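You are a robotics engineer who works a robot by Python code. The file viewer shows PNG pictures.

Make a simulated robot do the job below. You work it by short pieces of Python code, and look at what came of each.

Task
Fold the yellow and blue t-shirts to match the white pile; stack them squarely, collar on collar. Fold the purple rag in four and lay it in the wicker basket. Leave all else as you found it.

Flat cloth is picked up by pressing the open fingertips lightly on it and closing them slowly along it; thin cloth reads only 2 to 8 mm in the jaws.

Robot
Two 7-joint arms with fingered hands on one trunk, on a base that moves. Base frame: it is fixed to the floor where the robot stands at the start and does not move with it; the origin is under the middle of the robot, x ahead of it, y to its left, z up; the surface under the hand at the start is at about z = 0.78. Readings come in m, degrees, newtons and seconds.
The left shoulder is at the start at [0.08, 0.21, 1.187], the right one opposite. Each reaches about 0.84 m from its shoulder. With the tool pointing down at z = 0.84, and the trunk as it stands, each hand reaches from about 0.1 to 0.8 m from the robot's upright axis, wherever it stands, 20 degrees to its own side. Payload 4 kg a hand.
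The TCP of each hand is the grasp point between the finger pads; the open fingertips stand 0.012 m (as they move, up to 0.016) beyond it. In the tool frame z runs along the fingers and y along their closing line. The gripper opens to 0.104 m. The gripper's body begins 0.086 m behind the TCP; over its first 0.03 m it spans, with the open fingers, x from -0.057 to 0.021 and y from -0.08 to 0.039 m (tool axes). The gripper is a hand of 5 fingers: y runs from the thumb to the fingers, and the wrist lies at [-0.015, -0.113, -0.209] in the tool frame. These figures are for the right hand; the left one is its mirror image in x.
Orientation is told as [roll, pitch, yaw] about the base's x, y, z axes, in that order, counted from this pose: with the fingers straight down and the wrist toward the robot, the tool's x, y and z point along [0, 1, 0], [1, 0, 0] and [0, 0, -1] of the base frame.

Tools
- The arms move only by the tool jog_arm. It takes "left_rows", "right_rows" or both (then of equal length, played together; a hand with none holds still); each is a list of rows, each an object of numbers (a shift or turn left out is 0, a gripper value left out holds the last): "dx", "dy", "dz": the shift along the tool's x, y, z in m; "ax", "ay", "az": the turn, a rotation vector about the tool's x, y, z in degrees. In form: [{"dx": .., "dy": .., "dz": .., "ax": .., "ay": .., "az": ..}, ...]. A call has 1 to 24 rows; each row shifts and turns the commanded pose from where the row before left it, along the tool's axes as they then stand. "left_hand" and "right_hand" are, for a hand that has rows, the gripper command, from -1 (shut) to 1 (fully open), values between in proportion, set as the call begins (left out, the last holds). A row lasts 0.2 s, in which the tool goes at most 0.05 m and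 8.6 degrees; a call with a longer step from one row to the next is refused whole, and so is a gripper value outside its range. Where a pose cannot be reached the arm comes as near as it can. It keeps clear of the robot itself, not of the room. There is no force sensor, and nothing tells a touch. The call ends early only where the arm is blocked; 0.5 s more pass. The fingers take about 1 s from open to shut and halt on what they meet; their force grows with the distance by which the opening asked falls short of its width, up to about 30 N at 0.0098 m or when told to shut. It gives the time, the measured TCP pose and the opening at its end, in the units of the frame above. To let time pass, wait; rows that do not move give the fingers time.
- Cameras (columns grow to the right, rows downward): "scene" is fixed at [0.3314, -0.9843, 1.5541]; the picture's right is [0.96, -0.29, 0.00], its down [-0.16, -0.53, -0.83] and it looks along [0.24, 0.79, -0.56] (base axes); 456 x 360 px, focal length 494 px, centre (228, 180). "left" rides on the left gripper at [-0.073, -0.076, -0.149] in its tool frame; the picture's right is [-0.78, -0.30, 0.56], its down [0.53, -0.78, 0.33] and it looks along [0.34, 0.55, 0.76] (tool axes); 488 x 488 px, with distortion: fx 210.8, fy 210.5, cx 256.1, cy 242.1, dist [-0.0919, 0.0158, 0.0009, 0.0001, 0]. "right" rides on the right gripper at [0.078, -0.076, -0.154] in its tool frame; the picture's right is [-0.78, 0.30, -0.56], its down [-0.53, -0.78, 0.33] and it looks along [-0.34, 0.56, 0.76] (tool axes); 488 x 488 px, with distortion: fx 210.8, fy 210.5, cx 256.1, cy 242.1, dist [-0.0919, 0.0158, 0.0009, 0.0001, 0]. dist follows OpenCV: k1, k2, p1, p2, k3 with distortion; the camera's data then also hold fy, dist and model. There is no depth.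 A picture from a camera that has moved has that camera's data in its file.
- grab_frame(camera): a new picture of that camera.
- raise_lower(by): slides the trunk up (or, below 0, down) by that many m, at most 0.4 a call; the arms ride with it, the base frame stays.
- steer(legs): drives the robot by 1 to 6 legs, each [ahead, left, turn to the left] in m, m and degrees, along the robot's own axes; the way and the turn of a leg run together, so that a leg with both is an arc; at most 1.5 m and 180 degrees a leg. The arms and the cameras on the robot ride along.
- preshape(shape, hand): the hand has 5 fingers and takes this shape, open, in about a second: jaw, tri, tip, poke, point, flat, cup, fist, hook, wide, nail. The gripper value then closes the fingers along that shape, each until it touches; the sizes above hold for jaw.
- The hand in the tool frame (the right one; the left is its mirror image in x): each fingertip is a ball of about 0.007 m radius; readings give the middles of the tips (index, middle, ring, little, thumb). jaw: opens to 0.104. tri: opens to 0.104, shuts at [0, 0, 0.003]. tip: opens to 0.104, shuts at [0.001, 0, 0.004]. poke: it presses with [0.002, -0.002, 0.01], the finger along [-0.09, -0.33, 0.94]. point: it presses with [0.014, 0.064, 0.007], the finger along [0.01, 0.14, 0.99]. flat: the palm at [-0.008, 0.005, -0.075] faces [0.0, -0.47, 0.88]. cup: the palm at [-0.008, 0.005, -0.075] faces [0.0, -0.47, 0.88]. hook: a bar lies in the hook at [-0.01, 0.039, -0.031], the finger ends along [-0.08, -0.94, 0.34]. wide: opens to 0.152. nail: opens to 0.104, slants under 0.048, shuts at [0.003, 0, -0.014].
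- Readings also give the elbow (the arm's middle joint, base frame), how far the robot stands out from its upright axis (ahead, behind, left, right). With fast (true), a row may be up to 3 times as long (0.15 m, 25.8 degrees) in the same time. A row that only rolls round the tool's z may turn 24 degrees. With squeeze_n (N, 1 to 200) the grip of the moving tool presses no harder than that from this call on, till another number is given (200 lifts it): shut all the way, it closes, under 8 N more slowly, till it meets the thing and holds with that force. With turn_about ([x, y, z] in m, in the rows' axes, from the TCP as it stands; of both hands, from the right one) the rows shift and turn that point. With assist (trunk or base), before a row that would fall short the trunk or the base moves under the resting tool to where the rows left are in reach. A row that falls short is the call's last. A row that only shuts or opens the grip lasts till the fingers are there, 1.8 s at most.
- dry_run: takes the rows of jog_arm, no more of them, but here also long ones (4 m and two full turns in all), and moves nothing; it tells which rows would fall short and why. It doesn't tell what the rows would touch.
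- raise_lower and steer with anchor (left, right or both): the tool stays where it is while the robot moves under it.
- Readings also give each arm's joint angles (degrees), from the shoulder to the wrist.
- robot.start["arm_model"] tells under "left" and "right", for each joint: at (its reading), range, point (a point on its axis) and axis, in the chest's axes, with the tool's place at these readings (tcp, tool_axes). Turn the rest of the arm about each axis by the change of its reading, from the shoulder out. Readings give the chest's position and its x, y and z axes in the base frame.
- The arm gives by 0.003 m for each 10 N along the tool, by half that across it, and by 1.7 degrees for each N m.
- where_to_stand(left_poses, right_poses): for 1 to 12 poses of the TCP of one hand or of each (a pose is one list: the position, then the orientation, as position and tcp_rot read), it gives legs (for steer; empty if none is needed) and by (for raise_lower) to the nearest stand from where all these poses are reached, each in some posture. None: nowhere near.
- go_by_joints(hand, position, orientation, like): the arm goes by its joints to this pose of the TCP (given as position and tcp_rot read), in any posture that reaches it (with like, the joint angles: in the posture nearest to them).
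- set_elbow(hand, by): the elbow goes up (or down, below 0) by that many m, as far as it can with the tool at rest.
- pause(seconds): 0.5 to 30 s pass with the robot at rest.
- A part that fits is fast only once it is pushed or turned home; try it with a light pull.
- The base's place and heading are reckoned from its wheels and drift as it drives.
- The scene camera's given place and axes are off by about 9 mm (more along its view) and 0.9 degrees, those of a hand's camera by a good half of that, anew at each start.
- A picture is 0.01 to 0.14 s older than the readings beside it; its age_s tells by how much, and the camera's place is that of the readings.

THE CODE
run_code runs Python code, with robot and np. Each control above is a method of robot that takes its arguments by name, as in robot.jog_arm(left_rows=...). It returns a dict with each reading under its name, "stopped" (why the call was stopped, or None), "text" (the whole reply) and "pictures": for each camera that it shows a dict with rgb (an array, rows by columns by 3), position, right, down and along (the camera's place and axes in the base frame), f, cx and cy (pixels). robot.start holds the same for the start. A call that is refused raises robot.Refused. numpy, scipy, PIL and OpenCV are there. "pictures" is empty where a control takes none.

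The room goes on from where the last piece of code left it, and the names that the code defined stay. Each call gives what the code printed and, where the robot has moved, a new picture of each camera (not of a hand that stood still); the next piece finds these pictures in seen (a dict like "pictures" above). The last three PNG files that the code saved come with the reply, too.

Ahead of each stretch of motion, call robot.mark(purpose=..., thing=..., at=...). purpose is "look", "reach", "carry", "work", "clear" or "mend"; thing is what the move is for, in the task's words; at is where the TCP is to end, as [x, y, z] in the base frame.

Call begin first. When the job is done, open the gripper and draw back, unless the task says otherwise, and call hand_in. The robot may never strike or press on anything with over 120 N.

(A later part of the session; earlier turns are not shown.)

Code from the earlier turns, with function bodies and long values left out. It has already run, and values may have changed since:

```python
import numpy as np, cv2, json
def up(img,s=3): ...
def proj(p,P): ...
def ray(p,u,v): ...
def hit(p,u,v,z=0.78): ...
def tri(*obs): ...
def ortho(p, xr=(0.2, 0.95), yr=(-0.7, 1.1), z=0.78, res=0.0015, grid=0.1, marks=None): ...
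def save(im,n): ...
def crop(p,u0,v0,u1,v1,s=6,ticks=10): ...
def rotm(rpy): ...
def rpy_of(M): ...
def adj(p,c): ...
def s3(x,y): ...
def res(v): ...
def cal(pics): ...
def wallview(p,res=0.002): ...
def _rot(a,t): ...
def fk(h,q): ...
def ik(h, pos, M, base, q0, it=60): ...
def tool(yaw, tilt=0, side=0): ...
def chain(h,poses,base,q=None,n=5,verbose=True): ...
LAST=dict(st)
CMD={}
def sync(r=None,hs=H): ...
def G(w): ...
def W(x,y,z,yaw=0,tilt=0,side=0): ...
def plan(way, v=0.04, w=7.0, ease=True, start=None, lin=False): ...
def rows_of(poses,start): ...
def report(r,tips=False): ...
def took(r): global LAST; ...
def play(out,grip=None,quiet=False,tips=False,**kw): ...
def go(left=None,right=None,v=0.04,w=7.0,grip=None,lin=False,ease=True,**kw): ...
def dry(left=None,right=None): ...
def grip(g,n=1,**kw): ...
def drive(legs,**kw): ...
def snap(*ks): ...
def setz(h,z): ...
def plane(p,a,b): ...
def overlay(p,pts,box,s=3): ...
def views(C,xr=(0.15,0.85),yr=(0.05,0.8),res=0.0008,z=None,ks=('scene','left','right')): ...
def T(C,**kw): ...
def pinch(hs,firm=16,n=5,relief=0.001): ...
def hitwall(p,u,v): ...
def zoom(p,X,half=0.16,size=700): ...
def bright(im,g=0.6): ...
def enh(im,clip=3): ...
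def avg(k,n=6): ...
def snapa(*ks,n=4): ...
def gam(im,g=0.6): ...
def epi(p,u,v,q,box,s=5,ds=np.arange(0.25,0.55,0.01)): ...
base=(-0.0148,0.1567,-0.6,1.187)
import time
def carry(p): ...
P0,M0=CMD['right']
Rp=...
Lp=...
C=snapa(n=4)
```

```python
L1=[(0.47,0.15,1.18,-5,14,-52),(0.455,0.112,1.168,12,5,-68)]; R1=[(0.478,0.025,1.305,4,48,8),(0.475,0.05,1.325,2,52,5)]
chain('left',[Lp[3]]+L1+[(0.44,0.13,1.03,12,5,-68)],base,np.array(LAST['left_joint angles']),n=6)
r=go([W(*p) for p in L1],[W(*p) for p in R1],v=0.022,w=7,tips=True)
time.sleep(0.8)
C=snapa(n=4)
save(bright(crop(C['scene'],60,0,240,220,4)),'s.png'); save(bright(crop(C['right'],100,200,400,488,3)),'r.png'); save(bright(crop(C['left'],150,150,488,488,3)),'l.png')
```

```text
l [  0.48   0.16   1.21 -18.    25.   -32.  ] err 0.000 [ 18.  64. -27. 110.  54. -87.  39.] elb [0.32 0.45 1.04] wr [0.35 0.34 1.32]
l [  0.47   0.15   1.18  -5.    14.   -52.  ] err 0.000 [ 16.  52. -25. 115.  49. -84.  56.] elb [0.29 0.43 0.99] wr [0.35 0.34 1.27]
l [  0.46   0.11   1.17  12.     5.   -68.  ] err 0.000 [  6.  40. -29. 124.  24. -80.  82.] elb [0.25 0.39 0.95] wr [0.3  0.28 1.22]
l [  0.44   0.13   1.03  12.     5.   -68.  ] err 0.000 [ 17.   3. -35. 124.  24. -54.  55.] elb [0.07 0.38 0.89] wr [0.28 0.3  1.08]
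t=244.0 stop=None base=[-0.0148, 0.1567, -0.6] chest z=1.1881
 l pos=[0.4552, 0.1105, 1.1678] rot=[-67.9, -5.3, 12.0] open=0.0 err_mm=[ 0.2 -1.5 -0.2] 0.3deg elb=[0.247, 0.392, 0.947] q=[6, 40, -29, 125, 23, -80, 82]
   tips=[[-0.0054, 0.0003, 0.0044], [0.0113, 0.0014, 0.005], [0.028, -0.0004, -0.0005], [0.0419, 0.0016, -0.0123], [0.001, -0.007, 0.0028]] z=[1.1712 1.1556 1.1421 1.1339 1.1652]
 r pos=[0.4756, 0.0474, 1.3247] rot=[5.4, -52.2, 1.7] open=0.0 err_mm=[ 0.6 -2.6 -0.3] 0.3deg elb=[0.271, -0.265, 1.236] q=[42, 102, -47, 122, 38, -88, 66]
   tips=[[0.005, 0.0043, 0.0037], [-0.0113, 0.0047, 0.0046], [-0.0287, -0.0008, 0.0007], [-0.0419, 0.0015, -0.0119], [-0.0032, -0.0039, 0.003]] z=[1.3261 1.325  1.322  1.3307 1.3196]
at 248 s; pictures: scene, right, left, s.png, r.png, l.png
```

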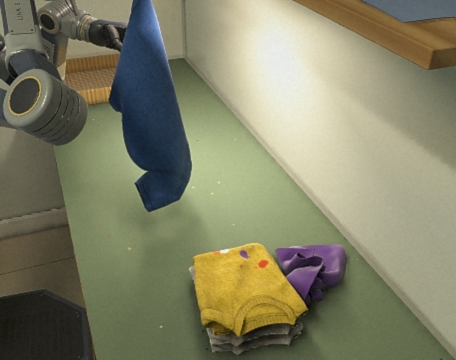

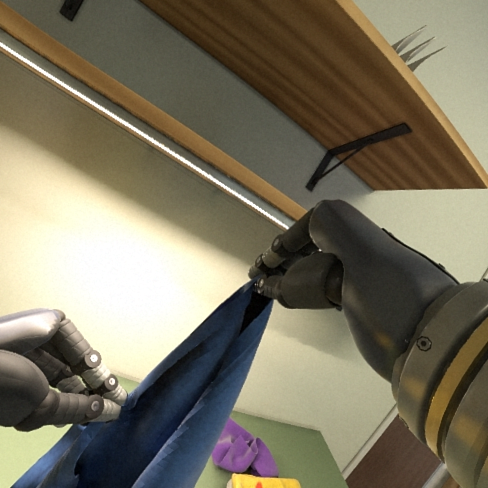

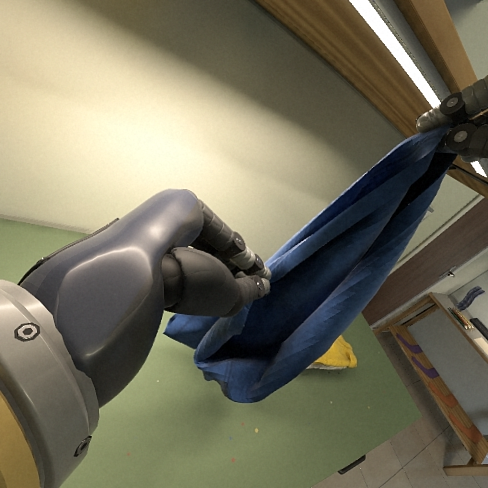

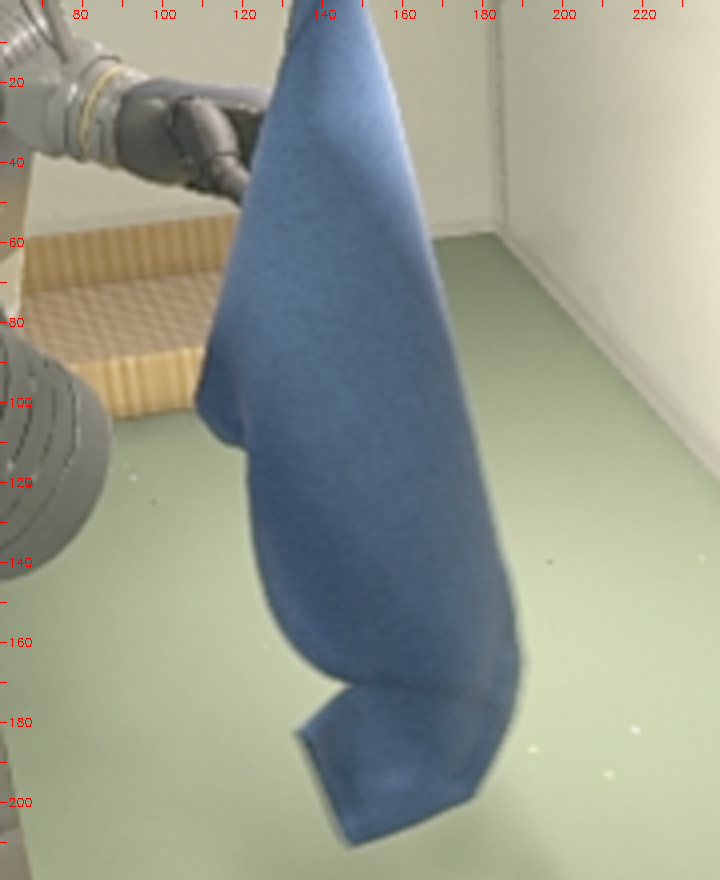

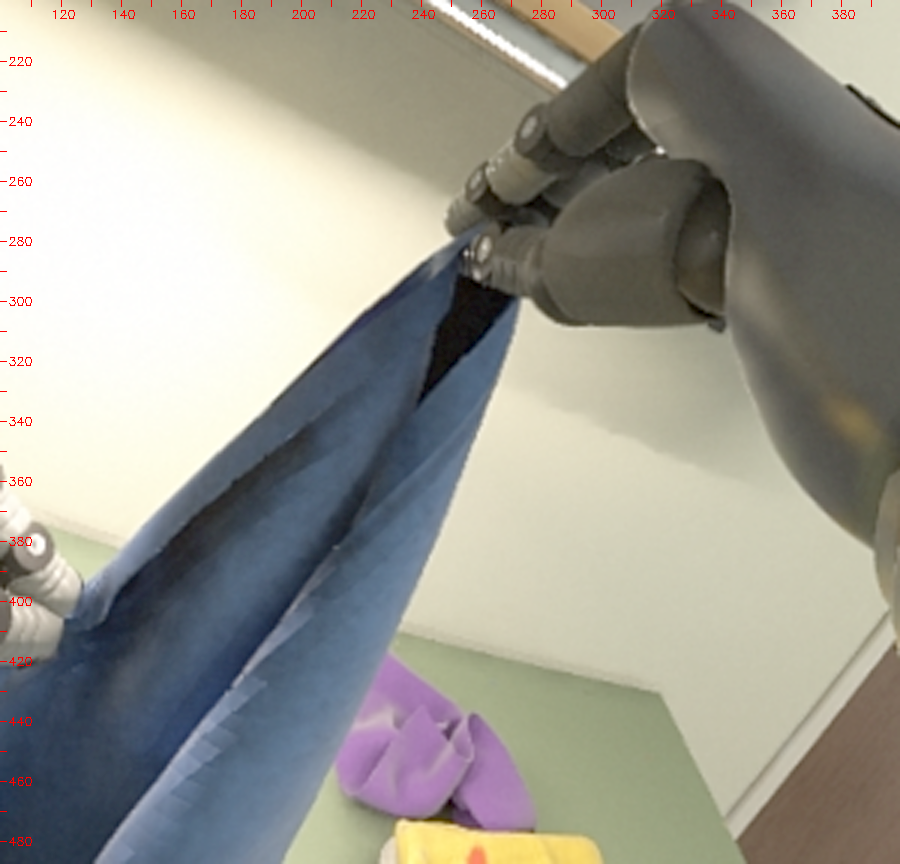

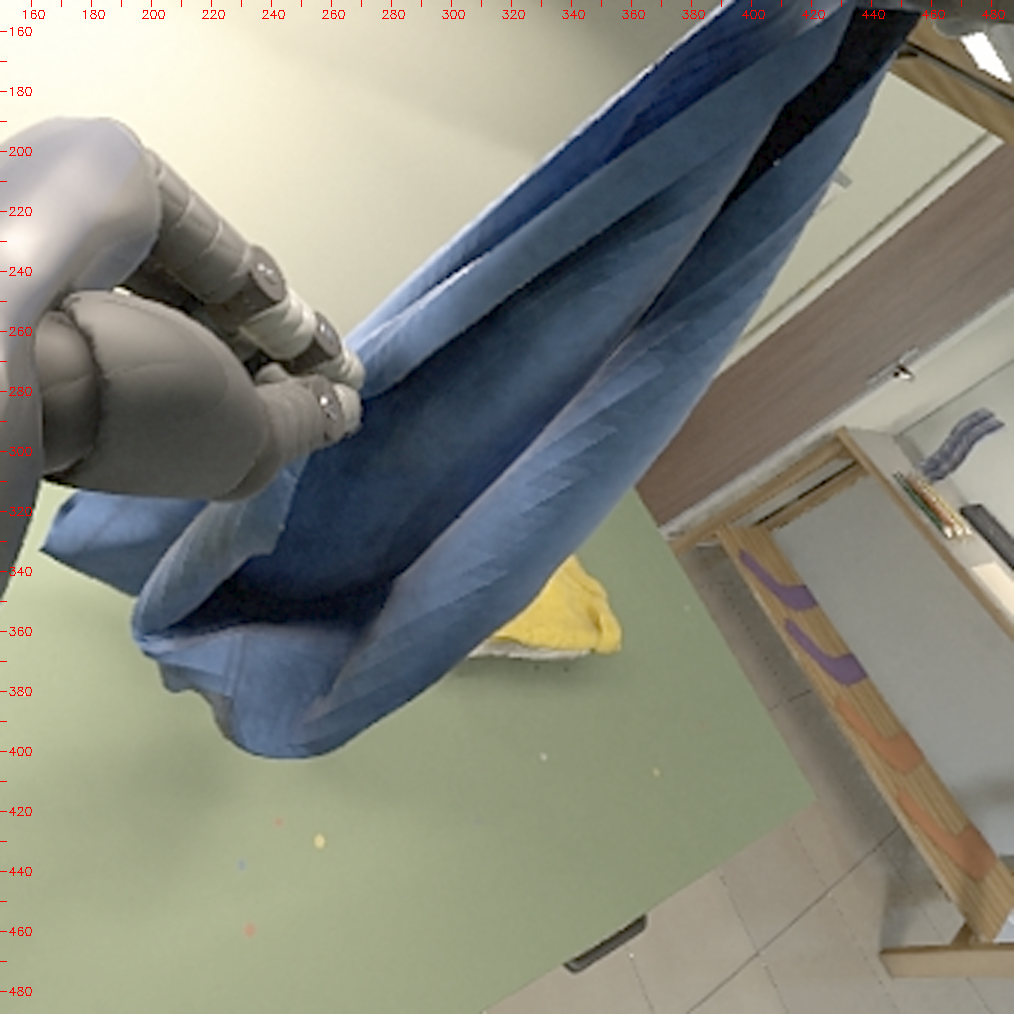

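```python
robot.mark(purpose='reach',thing='blue t-shirt, hem at the other side seam',at=[0.42,0.13,1.05])
r=grip({'left':0.03},n=2,quiet=True)
r=go([W(0.435,0.15,1.16,0,10,-62),W(0.405,0.185,1.10,-22,25,-45)],None,v=0.022,w=7,tips=True)
time.sleep(1.5)
C=snapa(n=6)
save(bright(crop(C['scene'],60,0,240,220,4)),'s.png'); save(bright(crop(C['right'],0,250,300,488,3)),'r.png'); save(bright(crop(C['left'],150,100,488,440,3)),'l.png')
```

```text
t=251.3 stop=None base=[-0.0148, 0.1567, -0.6] chest z=1.1883
 l pos=[0.4053, 0.1837, 1.0994] rot=[-44.8, -25.4, -22.1] open=0.0285 err_mm=[ 0.3 -1.3 -0.6] 0.4deg elb=[0.172, 0.434, 0.914] q=[30, 28, -27, 124, 65, -80, 19]
   tips=[[-0.0062, 0.0222, 0.0044], [0.0115, 0.0223, 0.0044], [0.0279, 0.0223, -0.0004], [0.0431, 0.0243, -0.0127], [0.0, -0.0224, 0.003]] z=[1.11   1.0988 1.0915 1.0905 1.0879]
 r pos=[0.4757, 0.0475, 1.3247] rot=[5.4, -52.2, 1.7] open=0.0 err_mm=[ 0.7 -2.5 -0.3] 0.3deg elb=[0.271, -0.265, 1.236] q=[42, 102, -47, 122, 38, -88, 66]
   tips=[[0.005, 0.0043, 0.0037], [-0.0113, 0.0047, 0.0046], [-0.0287, -0.0008, 0.0007], [-0.0419, 0.0015, -0.0119], [-0.0032, -0.0039, 0.003]] z=[1.3261 1.325  1.322  1.3307 1.3196]
at 251 s; pictures: scene, left, s.png, r.png, l.png
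```

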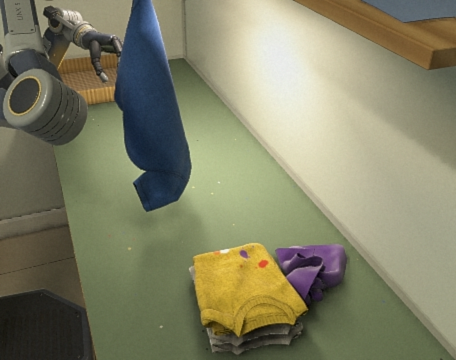

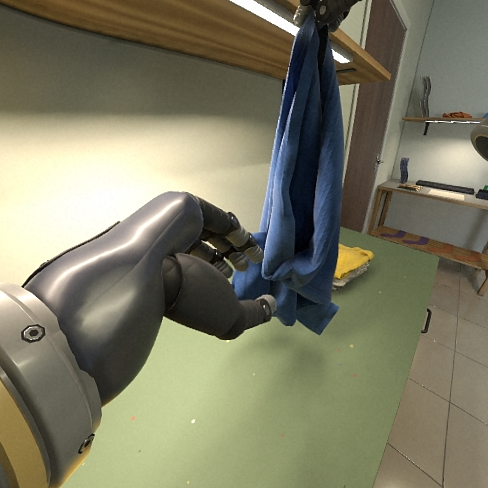

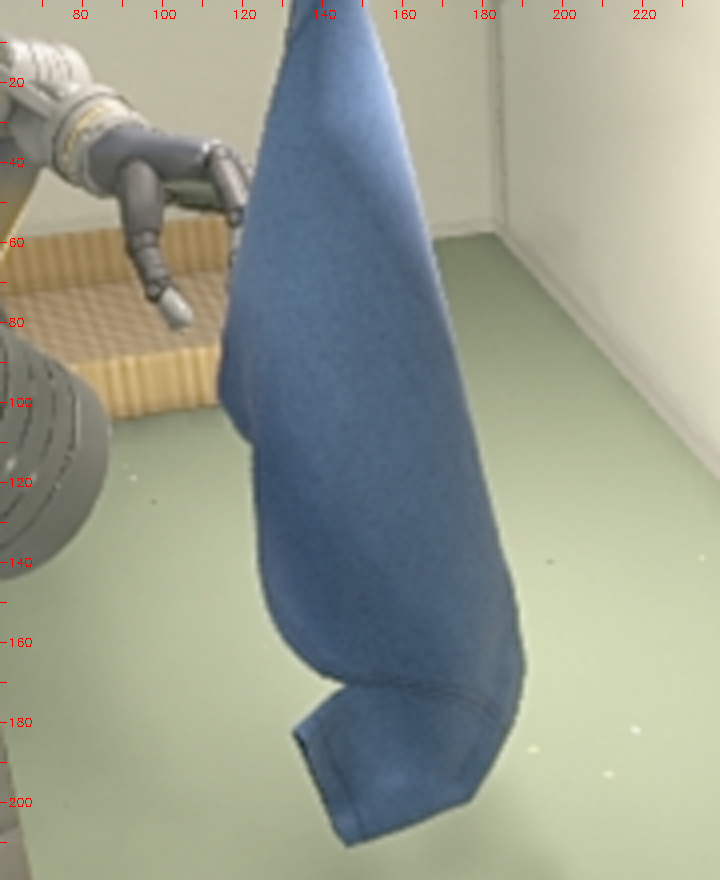

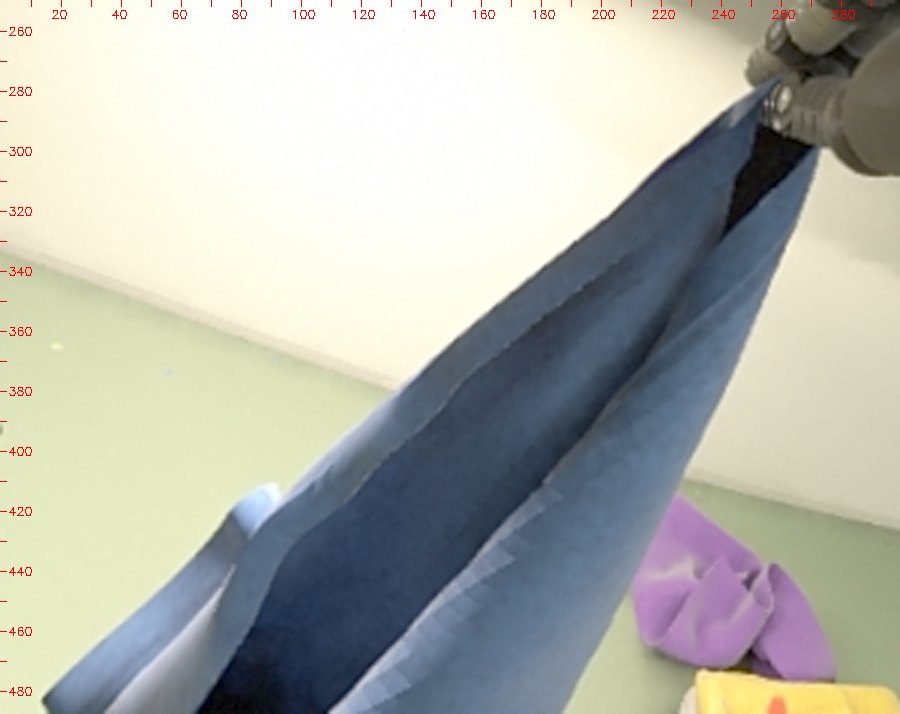

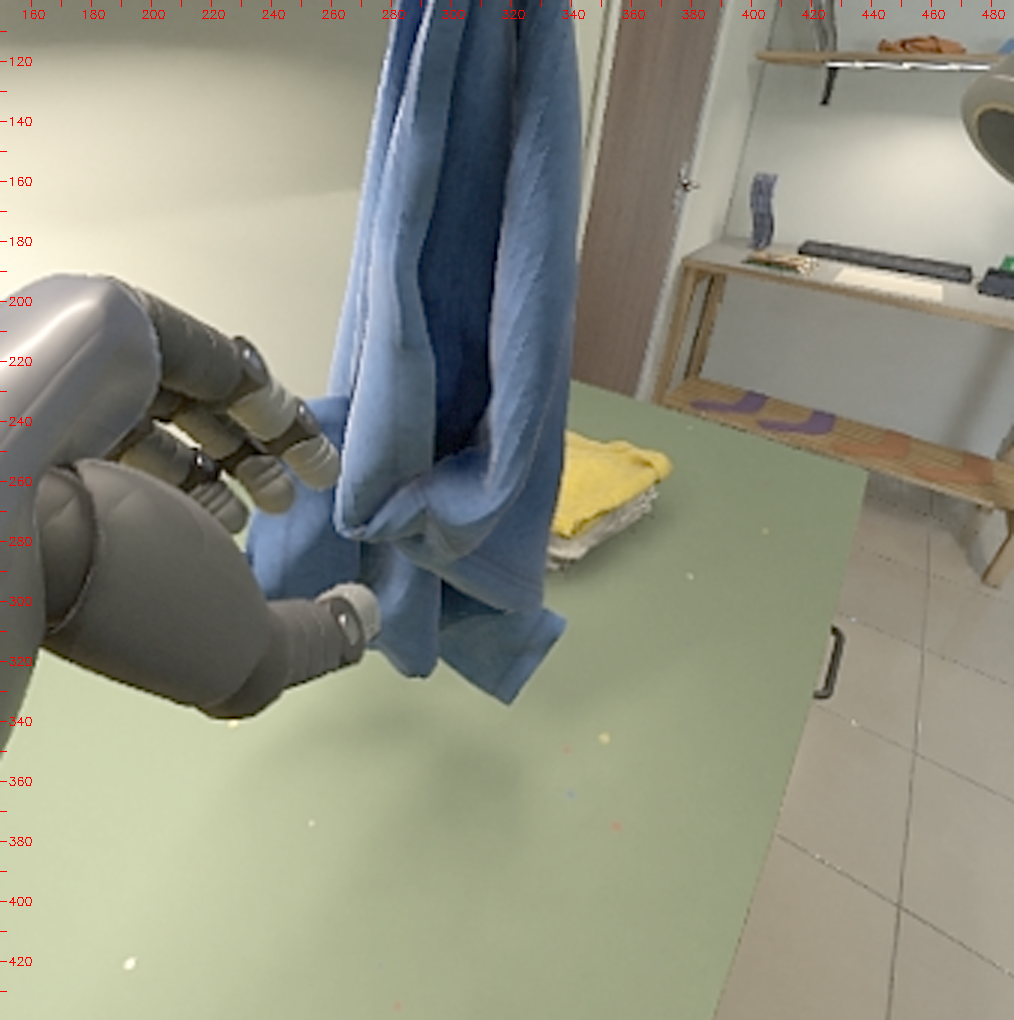

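```python
C=snapa(n=10)
save(enh(bright(crop(C['left'],245,215,345,325,9)),2),'l.png'); save(enh(bright(crop(C['scene'],100,60,150,130,12)),2),'s.png')
print(C['left']['position'])
```

```text
[0.29685762 0.27948179 1.21216905]
at 251 s; pictures: l.png, s.png
```

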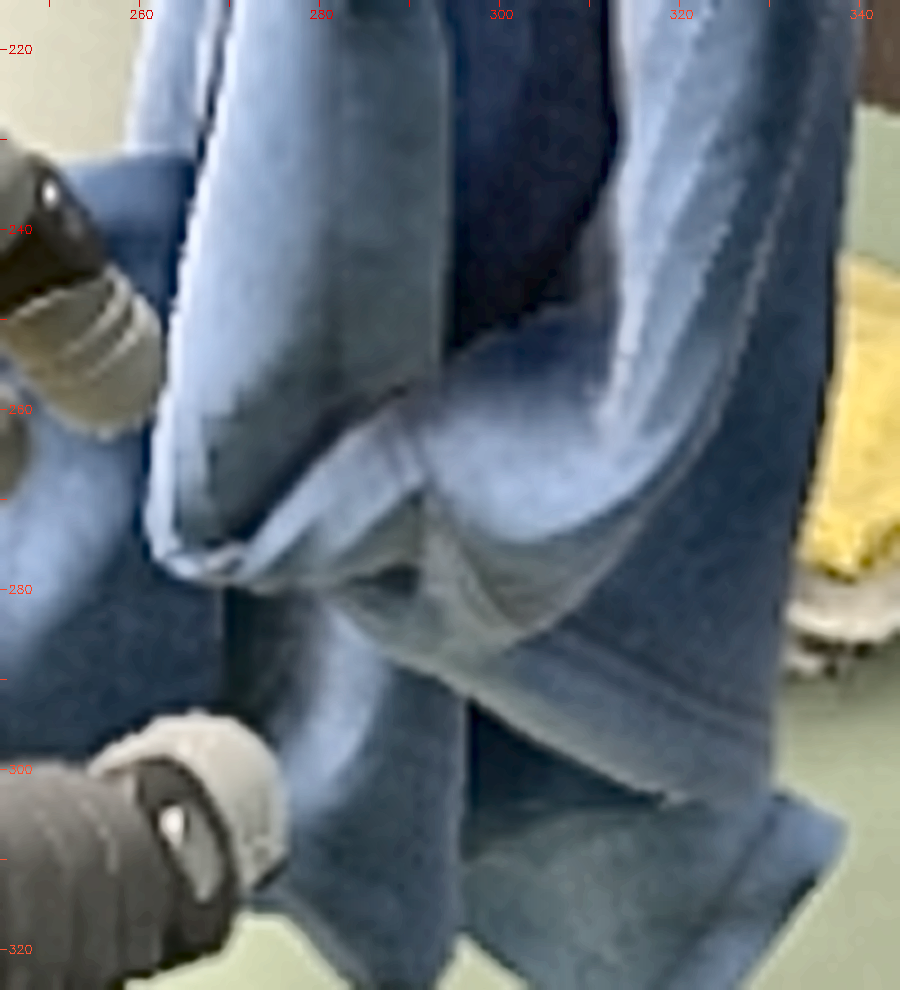

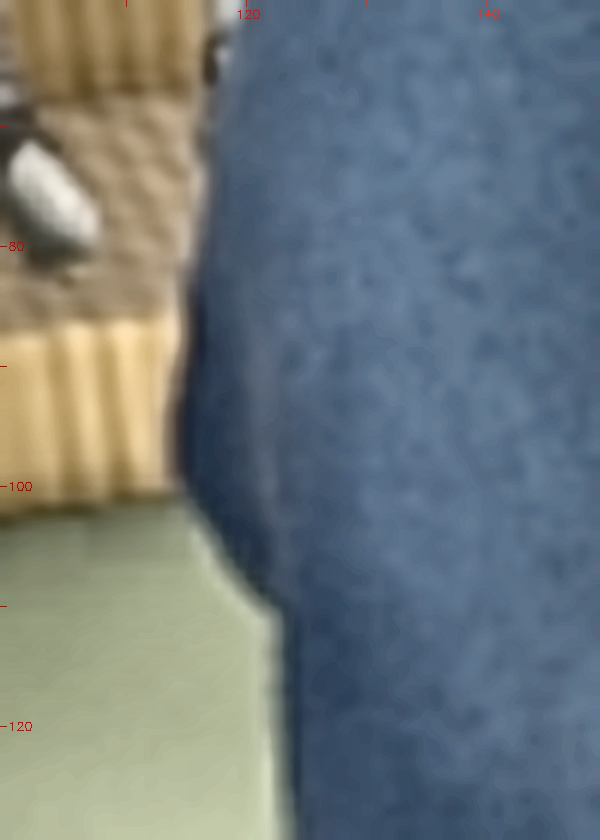

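```python
for a,b in [((303,284),(122,108)),((315,275),(118,102)),((325,255),(116,92)),((291,266),(125,98))]:
    print(T(C,l=a,s=b))
for uv in [(290,263),(268,278),(302,284)]:
    d=ray(C['left'],*uv); o=C['left']['position']
    print(uv,[(o+d*t).round(3).tolist() for t in (0.24,0.27,0.30,0.33)], [proj(C['scene'],o+d*t).round(0).tolist() for t in (0.24,0.27,0.30,0.33)])
print(T(C,l=(294,225),r=(75,465)),T(C,l=(289,185),r=(95,425)))
```

```text
(array([0.4089, 0.0998, 1.0471]), [0.0009, 0.0009])
(array([0.3995, 0.0945, 1.0649]), [0.0008, 0.0008])
(array([0.3962, 0.088 , 1.0922]), [0.002, 0.002])
(array([0.421 , 0.1085, 1.0693]), [0.0035, 0.0035])
(290, 263) [[0.419, 0.119, 1.082], [0.434, 0.099, 1.066], [0.449, 0.078, 1.05], [0.464, 0.058, 1.033]] [[124.0, 90.0], [132.0, 100.0], [141.0, 109.0], [149.0, 118.0]]
(268, 278) [[0.429, 0.142, 1.067], [0.446, 0.125, 1.049], [0.462, 0.108, 1.03], [0.479, 0.09, 1.012]] [[128.0, 92.0], [137.0, 101.0], [145.0, 110.0], [154.0, 119.0]]
(302, 284) [[0.399, 0.12, 1.065], [0.411, 0.1, 1.046], [0.424, 0.08, 1.028], [0.437, 0.06, 1.01]] [[116.0, 98.0], [123.0, 108.0], [131.0, 118.0], [138.0, 128.0]]
(array([0.4335, 0.1036, 1.1217]), [0.0036, 0.0036]) (array([0.4384, 0.1069, 1.1642]), [0.0002, 0.0002])
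at 251 s; pictures: none, as the robot has not moved
```

```python
C4=C
M=tool(2,33,-52); Ga=np.array([0.429,0.108,1.063])
r=go([(Ga-0.048*M[:,2],M)],None,v=0.02,w=6,grip={'left':0.022},tips=True)
time.sleep(0.8)
C=snapa(n=10)
save(enh(bright(crop(C['left'],215,220,335,345,8)),2),'l.png'); save(enh(bright(crop(C['scene'],90,60,150,130,12)),2),'s.png')
```

```text
t=252.8 stop=None base=[-0.0148, 0.1567, -0.6] chest z=1.1884
 l pos=[0.4123, 0.1435, 1.0873] rot=[-51.9, -33.1, 1.9] open=0.0229 err_mm=[ 0.7 -1.7 -0.5] 0.1deg elb=[0.071, 0.38, 0.888] q=[18, 4, -36, 134, 24, -54, 28]
   tips=[[-0.0065, 0.018, 0.0038], [0.0112, 0.0174, 0.0039], [0.0283, 0.0196, 0.0008], [0.0425, 0.0207, -0.0135], [0.0002, -0.0181, 0.0029]] z=[1.0995 1.0874 1.0789 1.0776 1.0758]
 r pos=[0.4756, 0.0471, 1.3247] rot=[5.4, -52.2, 1.7] open=0.0 err_mm=[ 0.6 -2.9 -0.3] 0.3deg elb=[0.271, -0.265, 1.236] q=[42, 102, -47, 122, 38, -87, 66]
   tips=[[0.005, 0.0043, 0.0037], [-0.0113, 0.0047, 0.0046], [-0.0287, -0.0008, 0.0007], [-0.0419, 0.0015, -0.0119], [-0.0032, -0.0039, 0.003]] z=[1.3261 1.325  1.322  1.3307 1.3196]
at 253 s; pictures: scene, left, l.png, s.png
```

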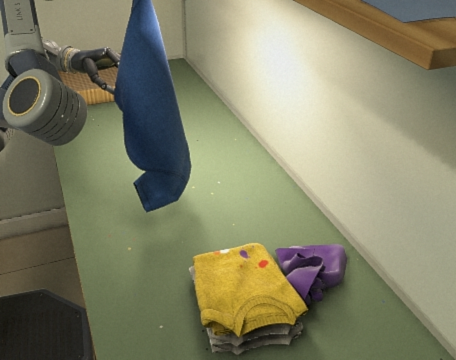

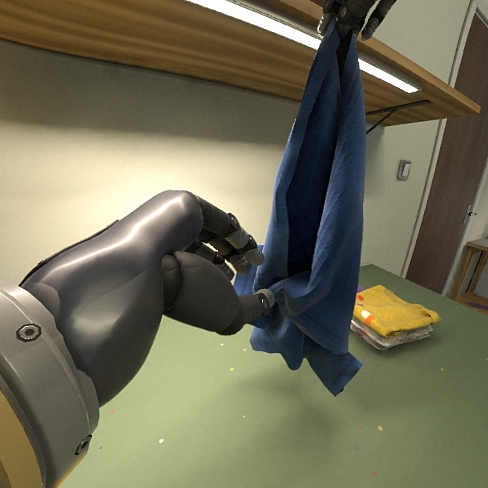

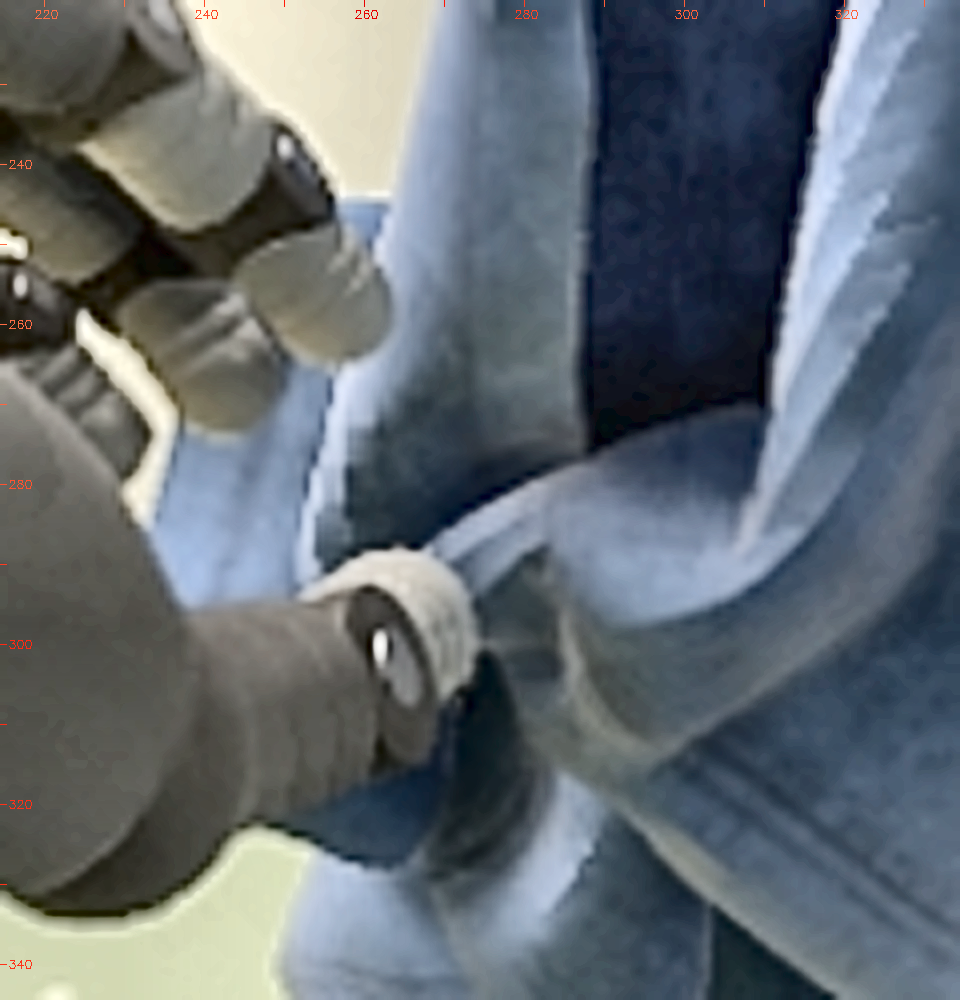

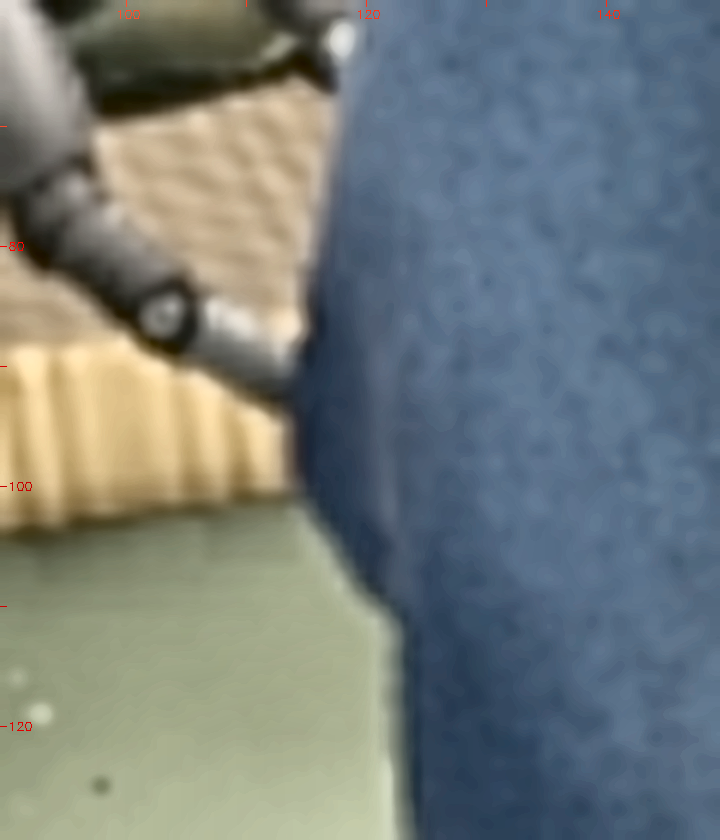

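```python
import matplotlib
def rayline(p,u,v,zs): return [hit(p,u,v,z).round(3).tolist() for z in zs]
print(C['left']['position'],C['right']['position'])
# near-vertical lines: give azimuth planes
def az(p,u,v):
    d=ray(p,u,v); return np.array(p['position'][:2]), d[:2]/np.linalg.norm(d[:2]), d[2]/np.linalg.norm(d[:2])
def inter(a,b):
    t=np.linalg.solve(np.c_[a[1],-b[1]],b[0]-a[0]); return (a[0]+a[1]*t[0]).round(4)
save(enh(bright(crop(C['right'],20,380,160,488,7)),2),'r.png')
for n,p,uv in [('edge C',C['left'],(286.5,262)),('edge C4',C4['left'],(293.5,246)),('sil C',C['left'],(258,266)),('sil C4',C4['left'],(264,248)),('stitch C',C['left'],(272,258)),('back edge C',C['left'],(312,262)),('edge r',C['right'],(68,487)),('sil r',C['right'],(38,487))]:
    print(n,rayline(p,*uv,(1.075,1.085,1.095,1.105,1.115)))
```

```text
Traceback (most recent call last):
  File "code104", line 1, in <module>
    import matplotlib
ModuleNotFoundError: No module named 'matplotlib'
at 253 s; pictures: none, as the robot has not moved
```

```python
def rayline(p,u,v,zs): return [hit(p,u,v,z).round(3).tolist() for z in zs]
print(C['left']['position'],C['right']['position'])
save(enh(bright(crop(C['right'],20,380,160,488,7)),2),'r.png')
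for n,p,uv in [('edge C',C['left'],(286.5,262)),('edge C4',C4['left'],(293.5,246)),('sil C',C['left'],(258,266)),('sil C4',C4['left'],(264,248)),('stitch C',C['left'],(272,258)),('back edge C',C['left'],(312,262)),('edge r',C['right'],(68,487)),('sil r',C['right'],(38,487))]:
    print(n,rayline(p,*uv,(1.075,1.085,1.095,1.105,1.115)))
print('crest/edge crossing',tri((C['left'],287,277),(C4['left'],293,256)))
print('seam crest',tri((C['left'],281,282),(C4['left'],289,262)))
print('notch',tri((C['left'],306,289),(C4['left'],312,266)))
print('hollow top',tri((C['left'],282,288),(C4['left'],291.5,268)))
```

```text
[0.26437571 0.20546772 1.17349693] [0.29648972 0.10787294 1.36121701]
edge C [[0.463, 0.082, 1.075], [0.443, 0.095, 1.085], [0.423, 0.107, 1.095], [0.403, 0.12, 1.105], [0.382, 0.132, 1.115]]
edge C4 [[0.449, 0.074, 1.075], [0.438, 0.089, 1.085], [0.427, 0.104, 1.095], [0.416, 0.119, 1.105], [0.405, 0.134, 1.115]]
sil C [[0.461, 0.12, 1.075], [0.441, 0.128, 1.085], [0.421, 0.137, 1.095], [0.401, 0.146, 1.105], [0.381, 0.154, 1.115]]
sil C4 [[0.472, 0.108, 1.075], [0.459, 0.12, 1.085], [0.446, 0.133, 1.095], [0.434, 0.145, 1.105], [0.421, 0.158, 1.115]]
stitch C [[0.479, 0.094, 1.075], [0.457, 0.105, 1.085], [0.435, 0.117, 1.095], [0.413, 0.128, 1.105], [0.392, 0.139, 1.115]]
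back edge C [[0.455, 0.051, 1.075], [0.436, 0.067, 1.085], [0.416, 0.082, 1.095], [0.397, 0.098, 1.105], [0.378, 0.114, 1.115]]
edge r [[0.45, 0.1, 1.075], [0.445, 0.1, 1.085], [0.439, 0.1, 1.095], [0.434, 0.1, 1.105], [0.429, 0.101, 1.115]]
sil r [[0.447, 0.122, 1.075], [0.442, 0.121, 1.085], [0.437, 0.121, 1.095], [0.432, 0.12, 1.105], [0.426, 0.12, 1.115]]
crest/edge crossing (array([0.42977842, 0.0995815 , 1.07634972]), [0.0019, 0.0019])
seam crest (array([0.42988248, 0.10609385, 1.07096841]), [0.0014, 0.0014])
notch (array([0.40508394, 0.09356165, 1.07356273]), [0.0001, 0.0001])
hollow top (array([0.42352374, 0.10823113, 1.0672255 ]), [0.0007, 0.0007])
at 253 s; pictures: r.png
```

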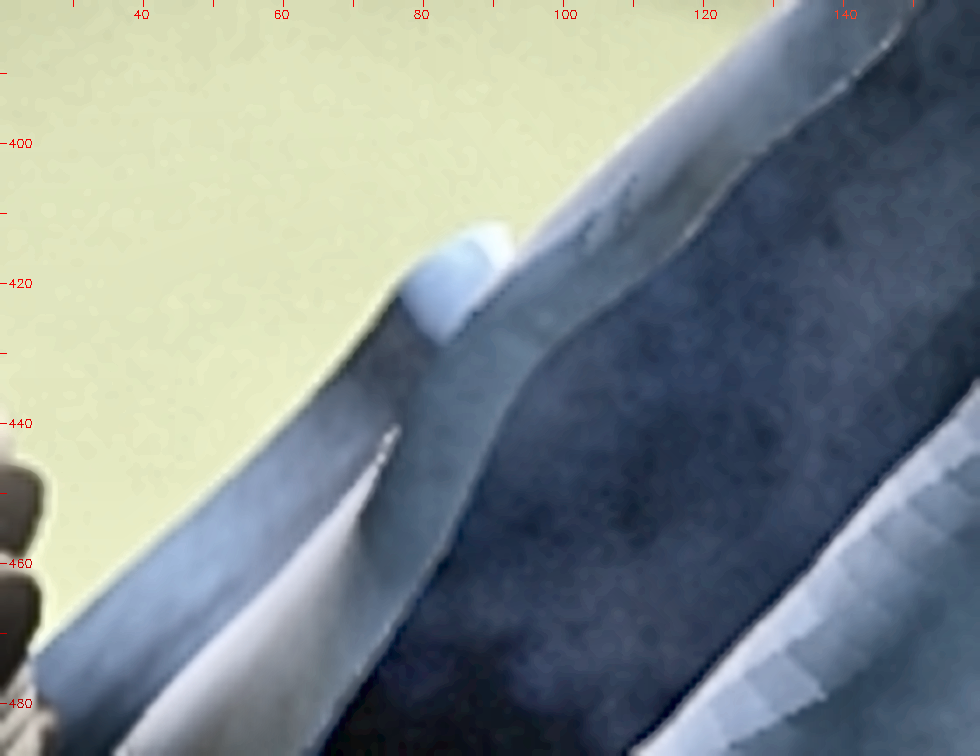

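```python
robot.mark(purpose='reach',thing='blue t-shirt, hem near the other side seam',at=[0.443,0.113,1.09])
r=go([W(0.430,0.150,1.097,10,16,-64),W(0.4435,0.114,1.09,14,6,-72)],None,v=0.014,w=6,grip={'left':0.028},tips=True)
time.sleep(0.6)
C5=C; C=snapa(n=6)
save(enh(bright(crop(C['left'],205,220,335,345,8)),2),'l.png'); save(enh(bright(crop(C['right'],0,380,160,488,6)),2),'r.png')
```

```text
t=254.8 stop=None base=[-0.0148, 0.1567, -0.6] chest z=1.1884
 l pos=[0.4437, 0.1113, 1.0895] rot=[-71.9, -6.1, 13.8] open=0.0289 err_mm=[ 0.2 -2.7 -0.5] 0.2deg elb=[0.122, 0.385, 0.893] q=[9, 14, -33, 127, 16, -58, 71]
   tips=[[-0.0058, 0.0212, 0.0036], [0.011, 0.0212, 0.0048], [0.0281, 0.0218, -0.0001], [0.0431, 0.0244, -0.0131], [0.0, -0.0217, 0.0031]] z=[1.0961 1.0799 1.0653 1.0554 1.0862]
 r pos=[0.4756, 0.0471, 1.3247] rot=[5.4, -52.2, 1.7] open=0.0 err_mm=[ 0.6 -2.9 -0.3] 0.3deg elb=[0.271, -0.265, 1.236] q=[42, 102, -47, 122, 38, -87, 66]
   tips=[[0.005, 0.0043, 0.0037], [-0.0113, 0.0047, 0.0046], [-0.0287, -0.0008, 0.0007], [-0.0419, 0.0015, -0.0119], [-0.0032, -0.0039, 0.003]] z=[1.3261 1.325  1.322  1.3307 1.3196]
at 256 s; pictures: scene, left, l.png, r.png
```

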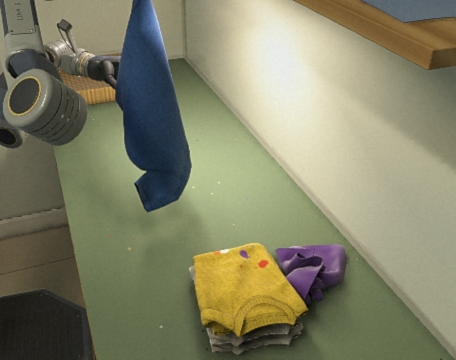

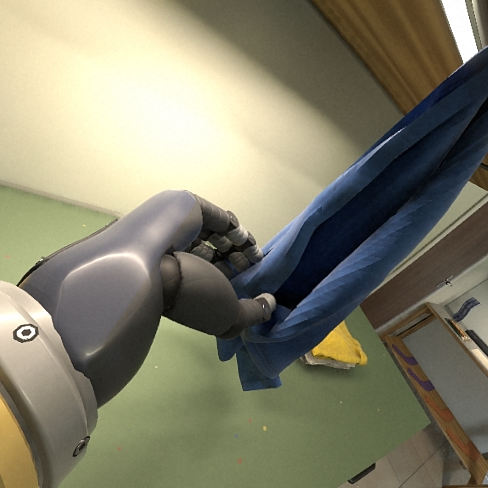

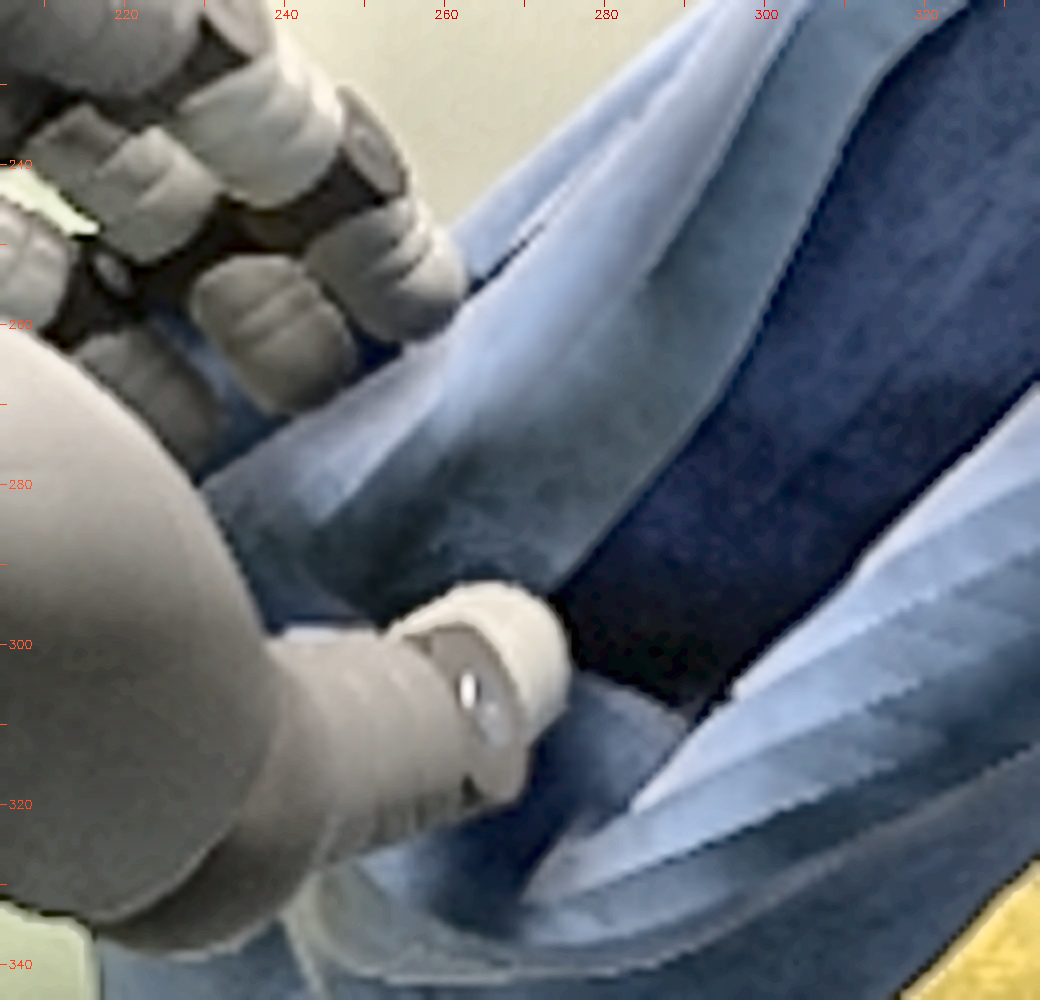

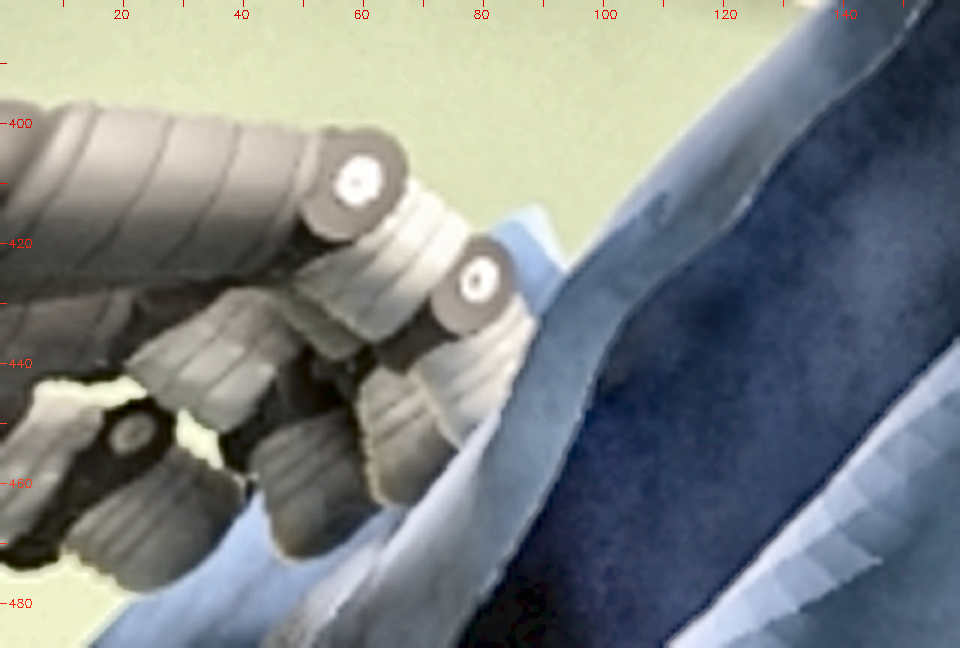

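```python
P0,M0=CMD['left']; P1=P0+M0@np.array([0,0.002,0.005])
r=play({'left':[(P1,M0)]*6},{'left':0},squeeze_n=10,tips=True)
robot.mark(purpose='work',thing='blue t-shirt, spread the hem',at=[0.44,0.2,1.15])
r=go([W(0.438,0.15,1.105,8,10,-66),W(0.44,0.20,1.15,-5,20,-50)],None,v=0.02,w=6,tips=True,squeeze_n=12)
time.sleep(0.8)
C=snapa(n=4)
save(bright(crop(C['scene'],60,0,240,220,4)),'s.png'); save(bright(crop(C['right'],0,220,320,488,3)),'r.png'); save(bright(crop(C['left'],150,100,488,440,3)),'l.png')
```

```text
t=257.6 stop=None base=[-0.0148, 0.1567, -0.6] chest z=1.1884
 l pos=[0.4475, 0.108, 1.0885] rot=[-71.8, -6.2, 13.8] open=0.0 err_mm=[ 0.8 -1.9 -0.2] 0.3deg elb=[0.126, 0.385, 0.894] q=[8, 14, -33, 126, 15, -58, 71]
   tips=[[-0.0052, 0.0066, 0.0047], [0.0116, 0.003, 0.0054], [0.028, -0.0003, 0.0014], [0.0429, 0.0022, -0.0115], [0.0007, -0.0079, 0.0052]] z=[1.0927 1.0762 1.0616 1.0518 1.0854]
 r pos=[0.4756, 0.0472, 1.3247] rot=[5.4, -52.2, 1.7] open=0.0 err_mm=[ 0.6 -2.8 -0.3] 0.3deg elb=[0.271, -0.265, 1.236] q=[42, 102, -47, 122, 38, -87, 66]
   tips=[[0.005, 0.0043, 0.0037], [-0.0113, 0.0047, 0.0046], [-0.0287, -0.0008, 0.0007], [-0.0419, 0.0015, -0.0119], [-0.0032, -0.0039, 0.003]] z=[1.3261 1.325  1.322  1.3307 1.3196]
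t=260.4 stop=None base=[-0.0148, 0.1567, -0.6] chest z=1.188
 l pos=[0.4403, 0.1973, 1.1492] rot=[-49.9, -20.1, -4.9] open=0.0 err_mm=[ 0.3 -2.7 -0.8] 0.2deg elb=[0.225, 0.452, 0.946] q=[27, 40, -25, 126, 52, -83, 45]
   tips=[[-0.0073, 0.0032, 0.0044], [0.0119, 0.0007, 0.0053], [0.0283, -0.0001, 0.0004], [0.0429, 0.0022, -0.0115], [0.0013, -0.0079, 0.0033]] z=[1.1529 1.1377 1.1286 1.1261 1.1436]
 r pos=[0.4756, 0.0476, 1.3247] rot=[5.4, -52.2, 1.7] open=0.0 err_mm=[ 0.6 -2.4 -0.3] 0.3deg elb=[0.271, -0.265, 1.236] q=[42, 102, -47, 122, 38, -88, 66]
   tips=[[0.005, 0.0043, 0.0037], [-0.0113, 0.0047, 0.0046], [-0.0287, -0.0008, 0.0007], [-0.0419, 0.0015, -0.0119], [-0.0032, -0.0039, 0.003]] z=[1.3261 1.325  1.322  1.3307 1.3196]
at 262 s; pictures: scene, left, s.png, r.png, l.png
```

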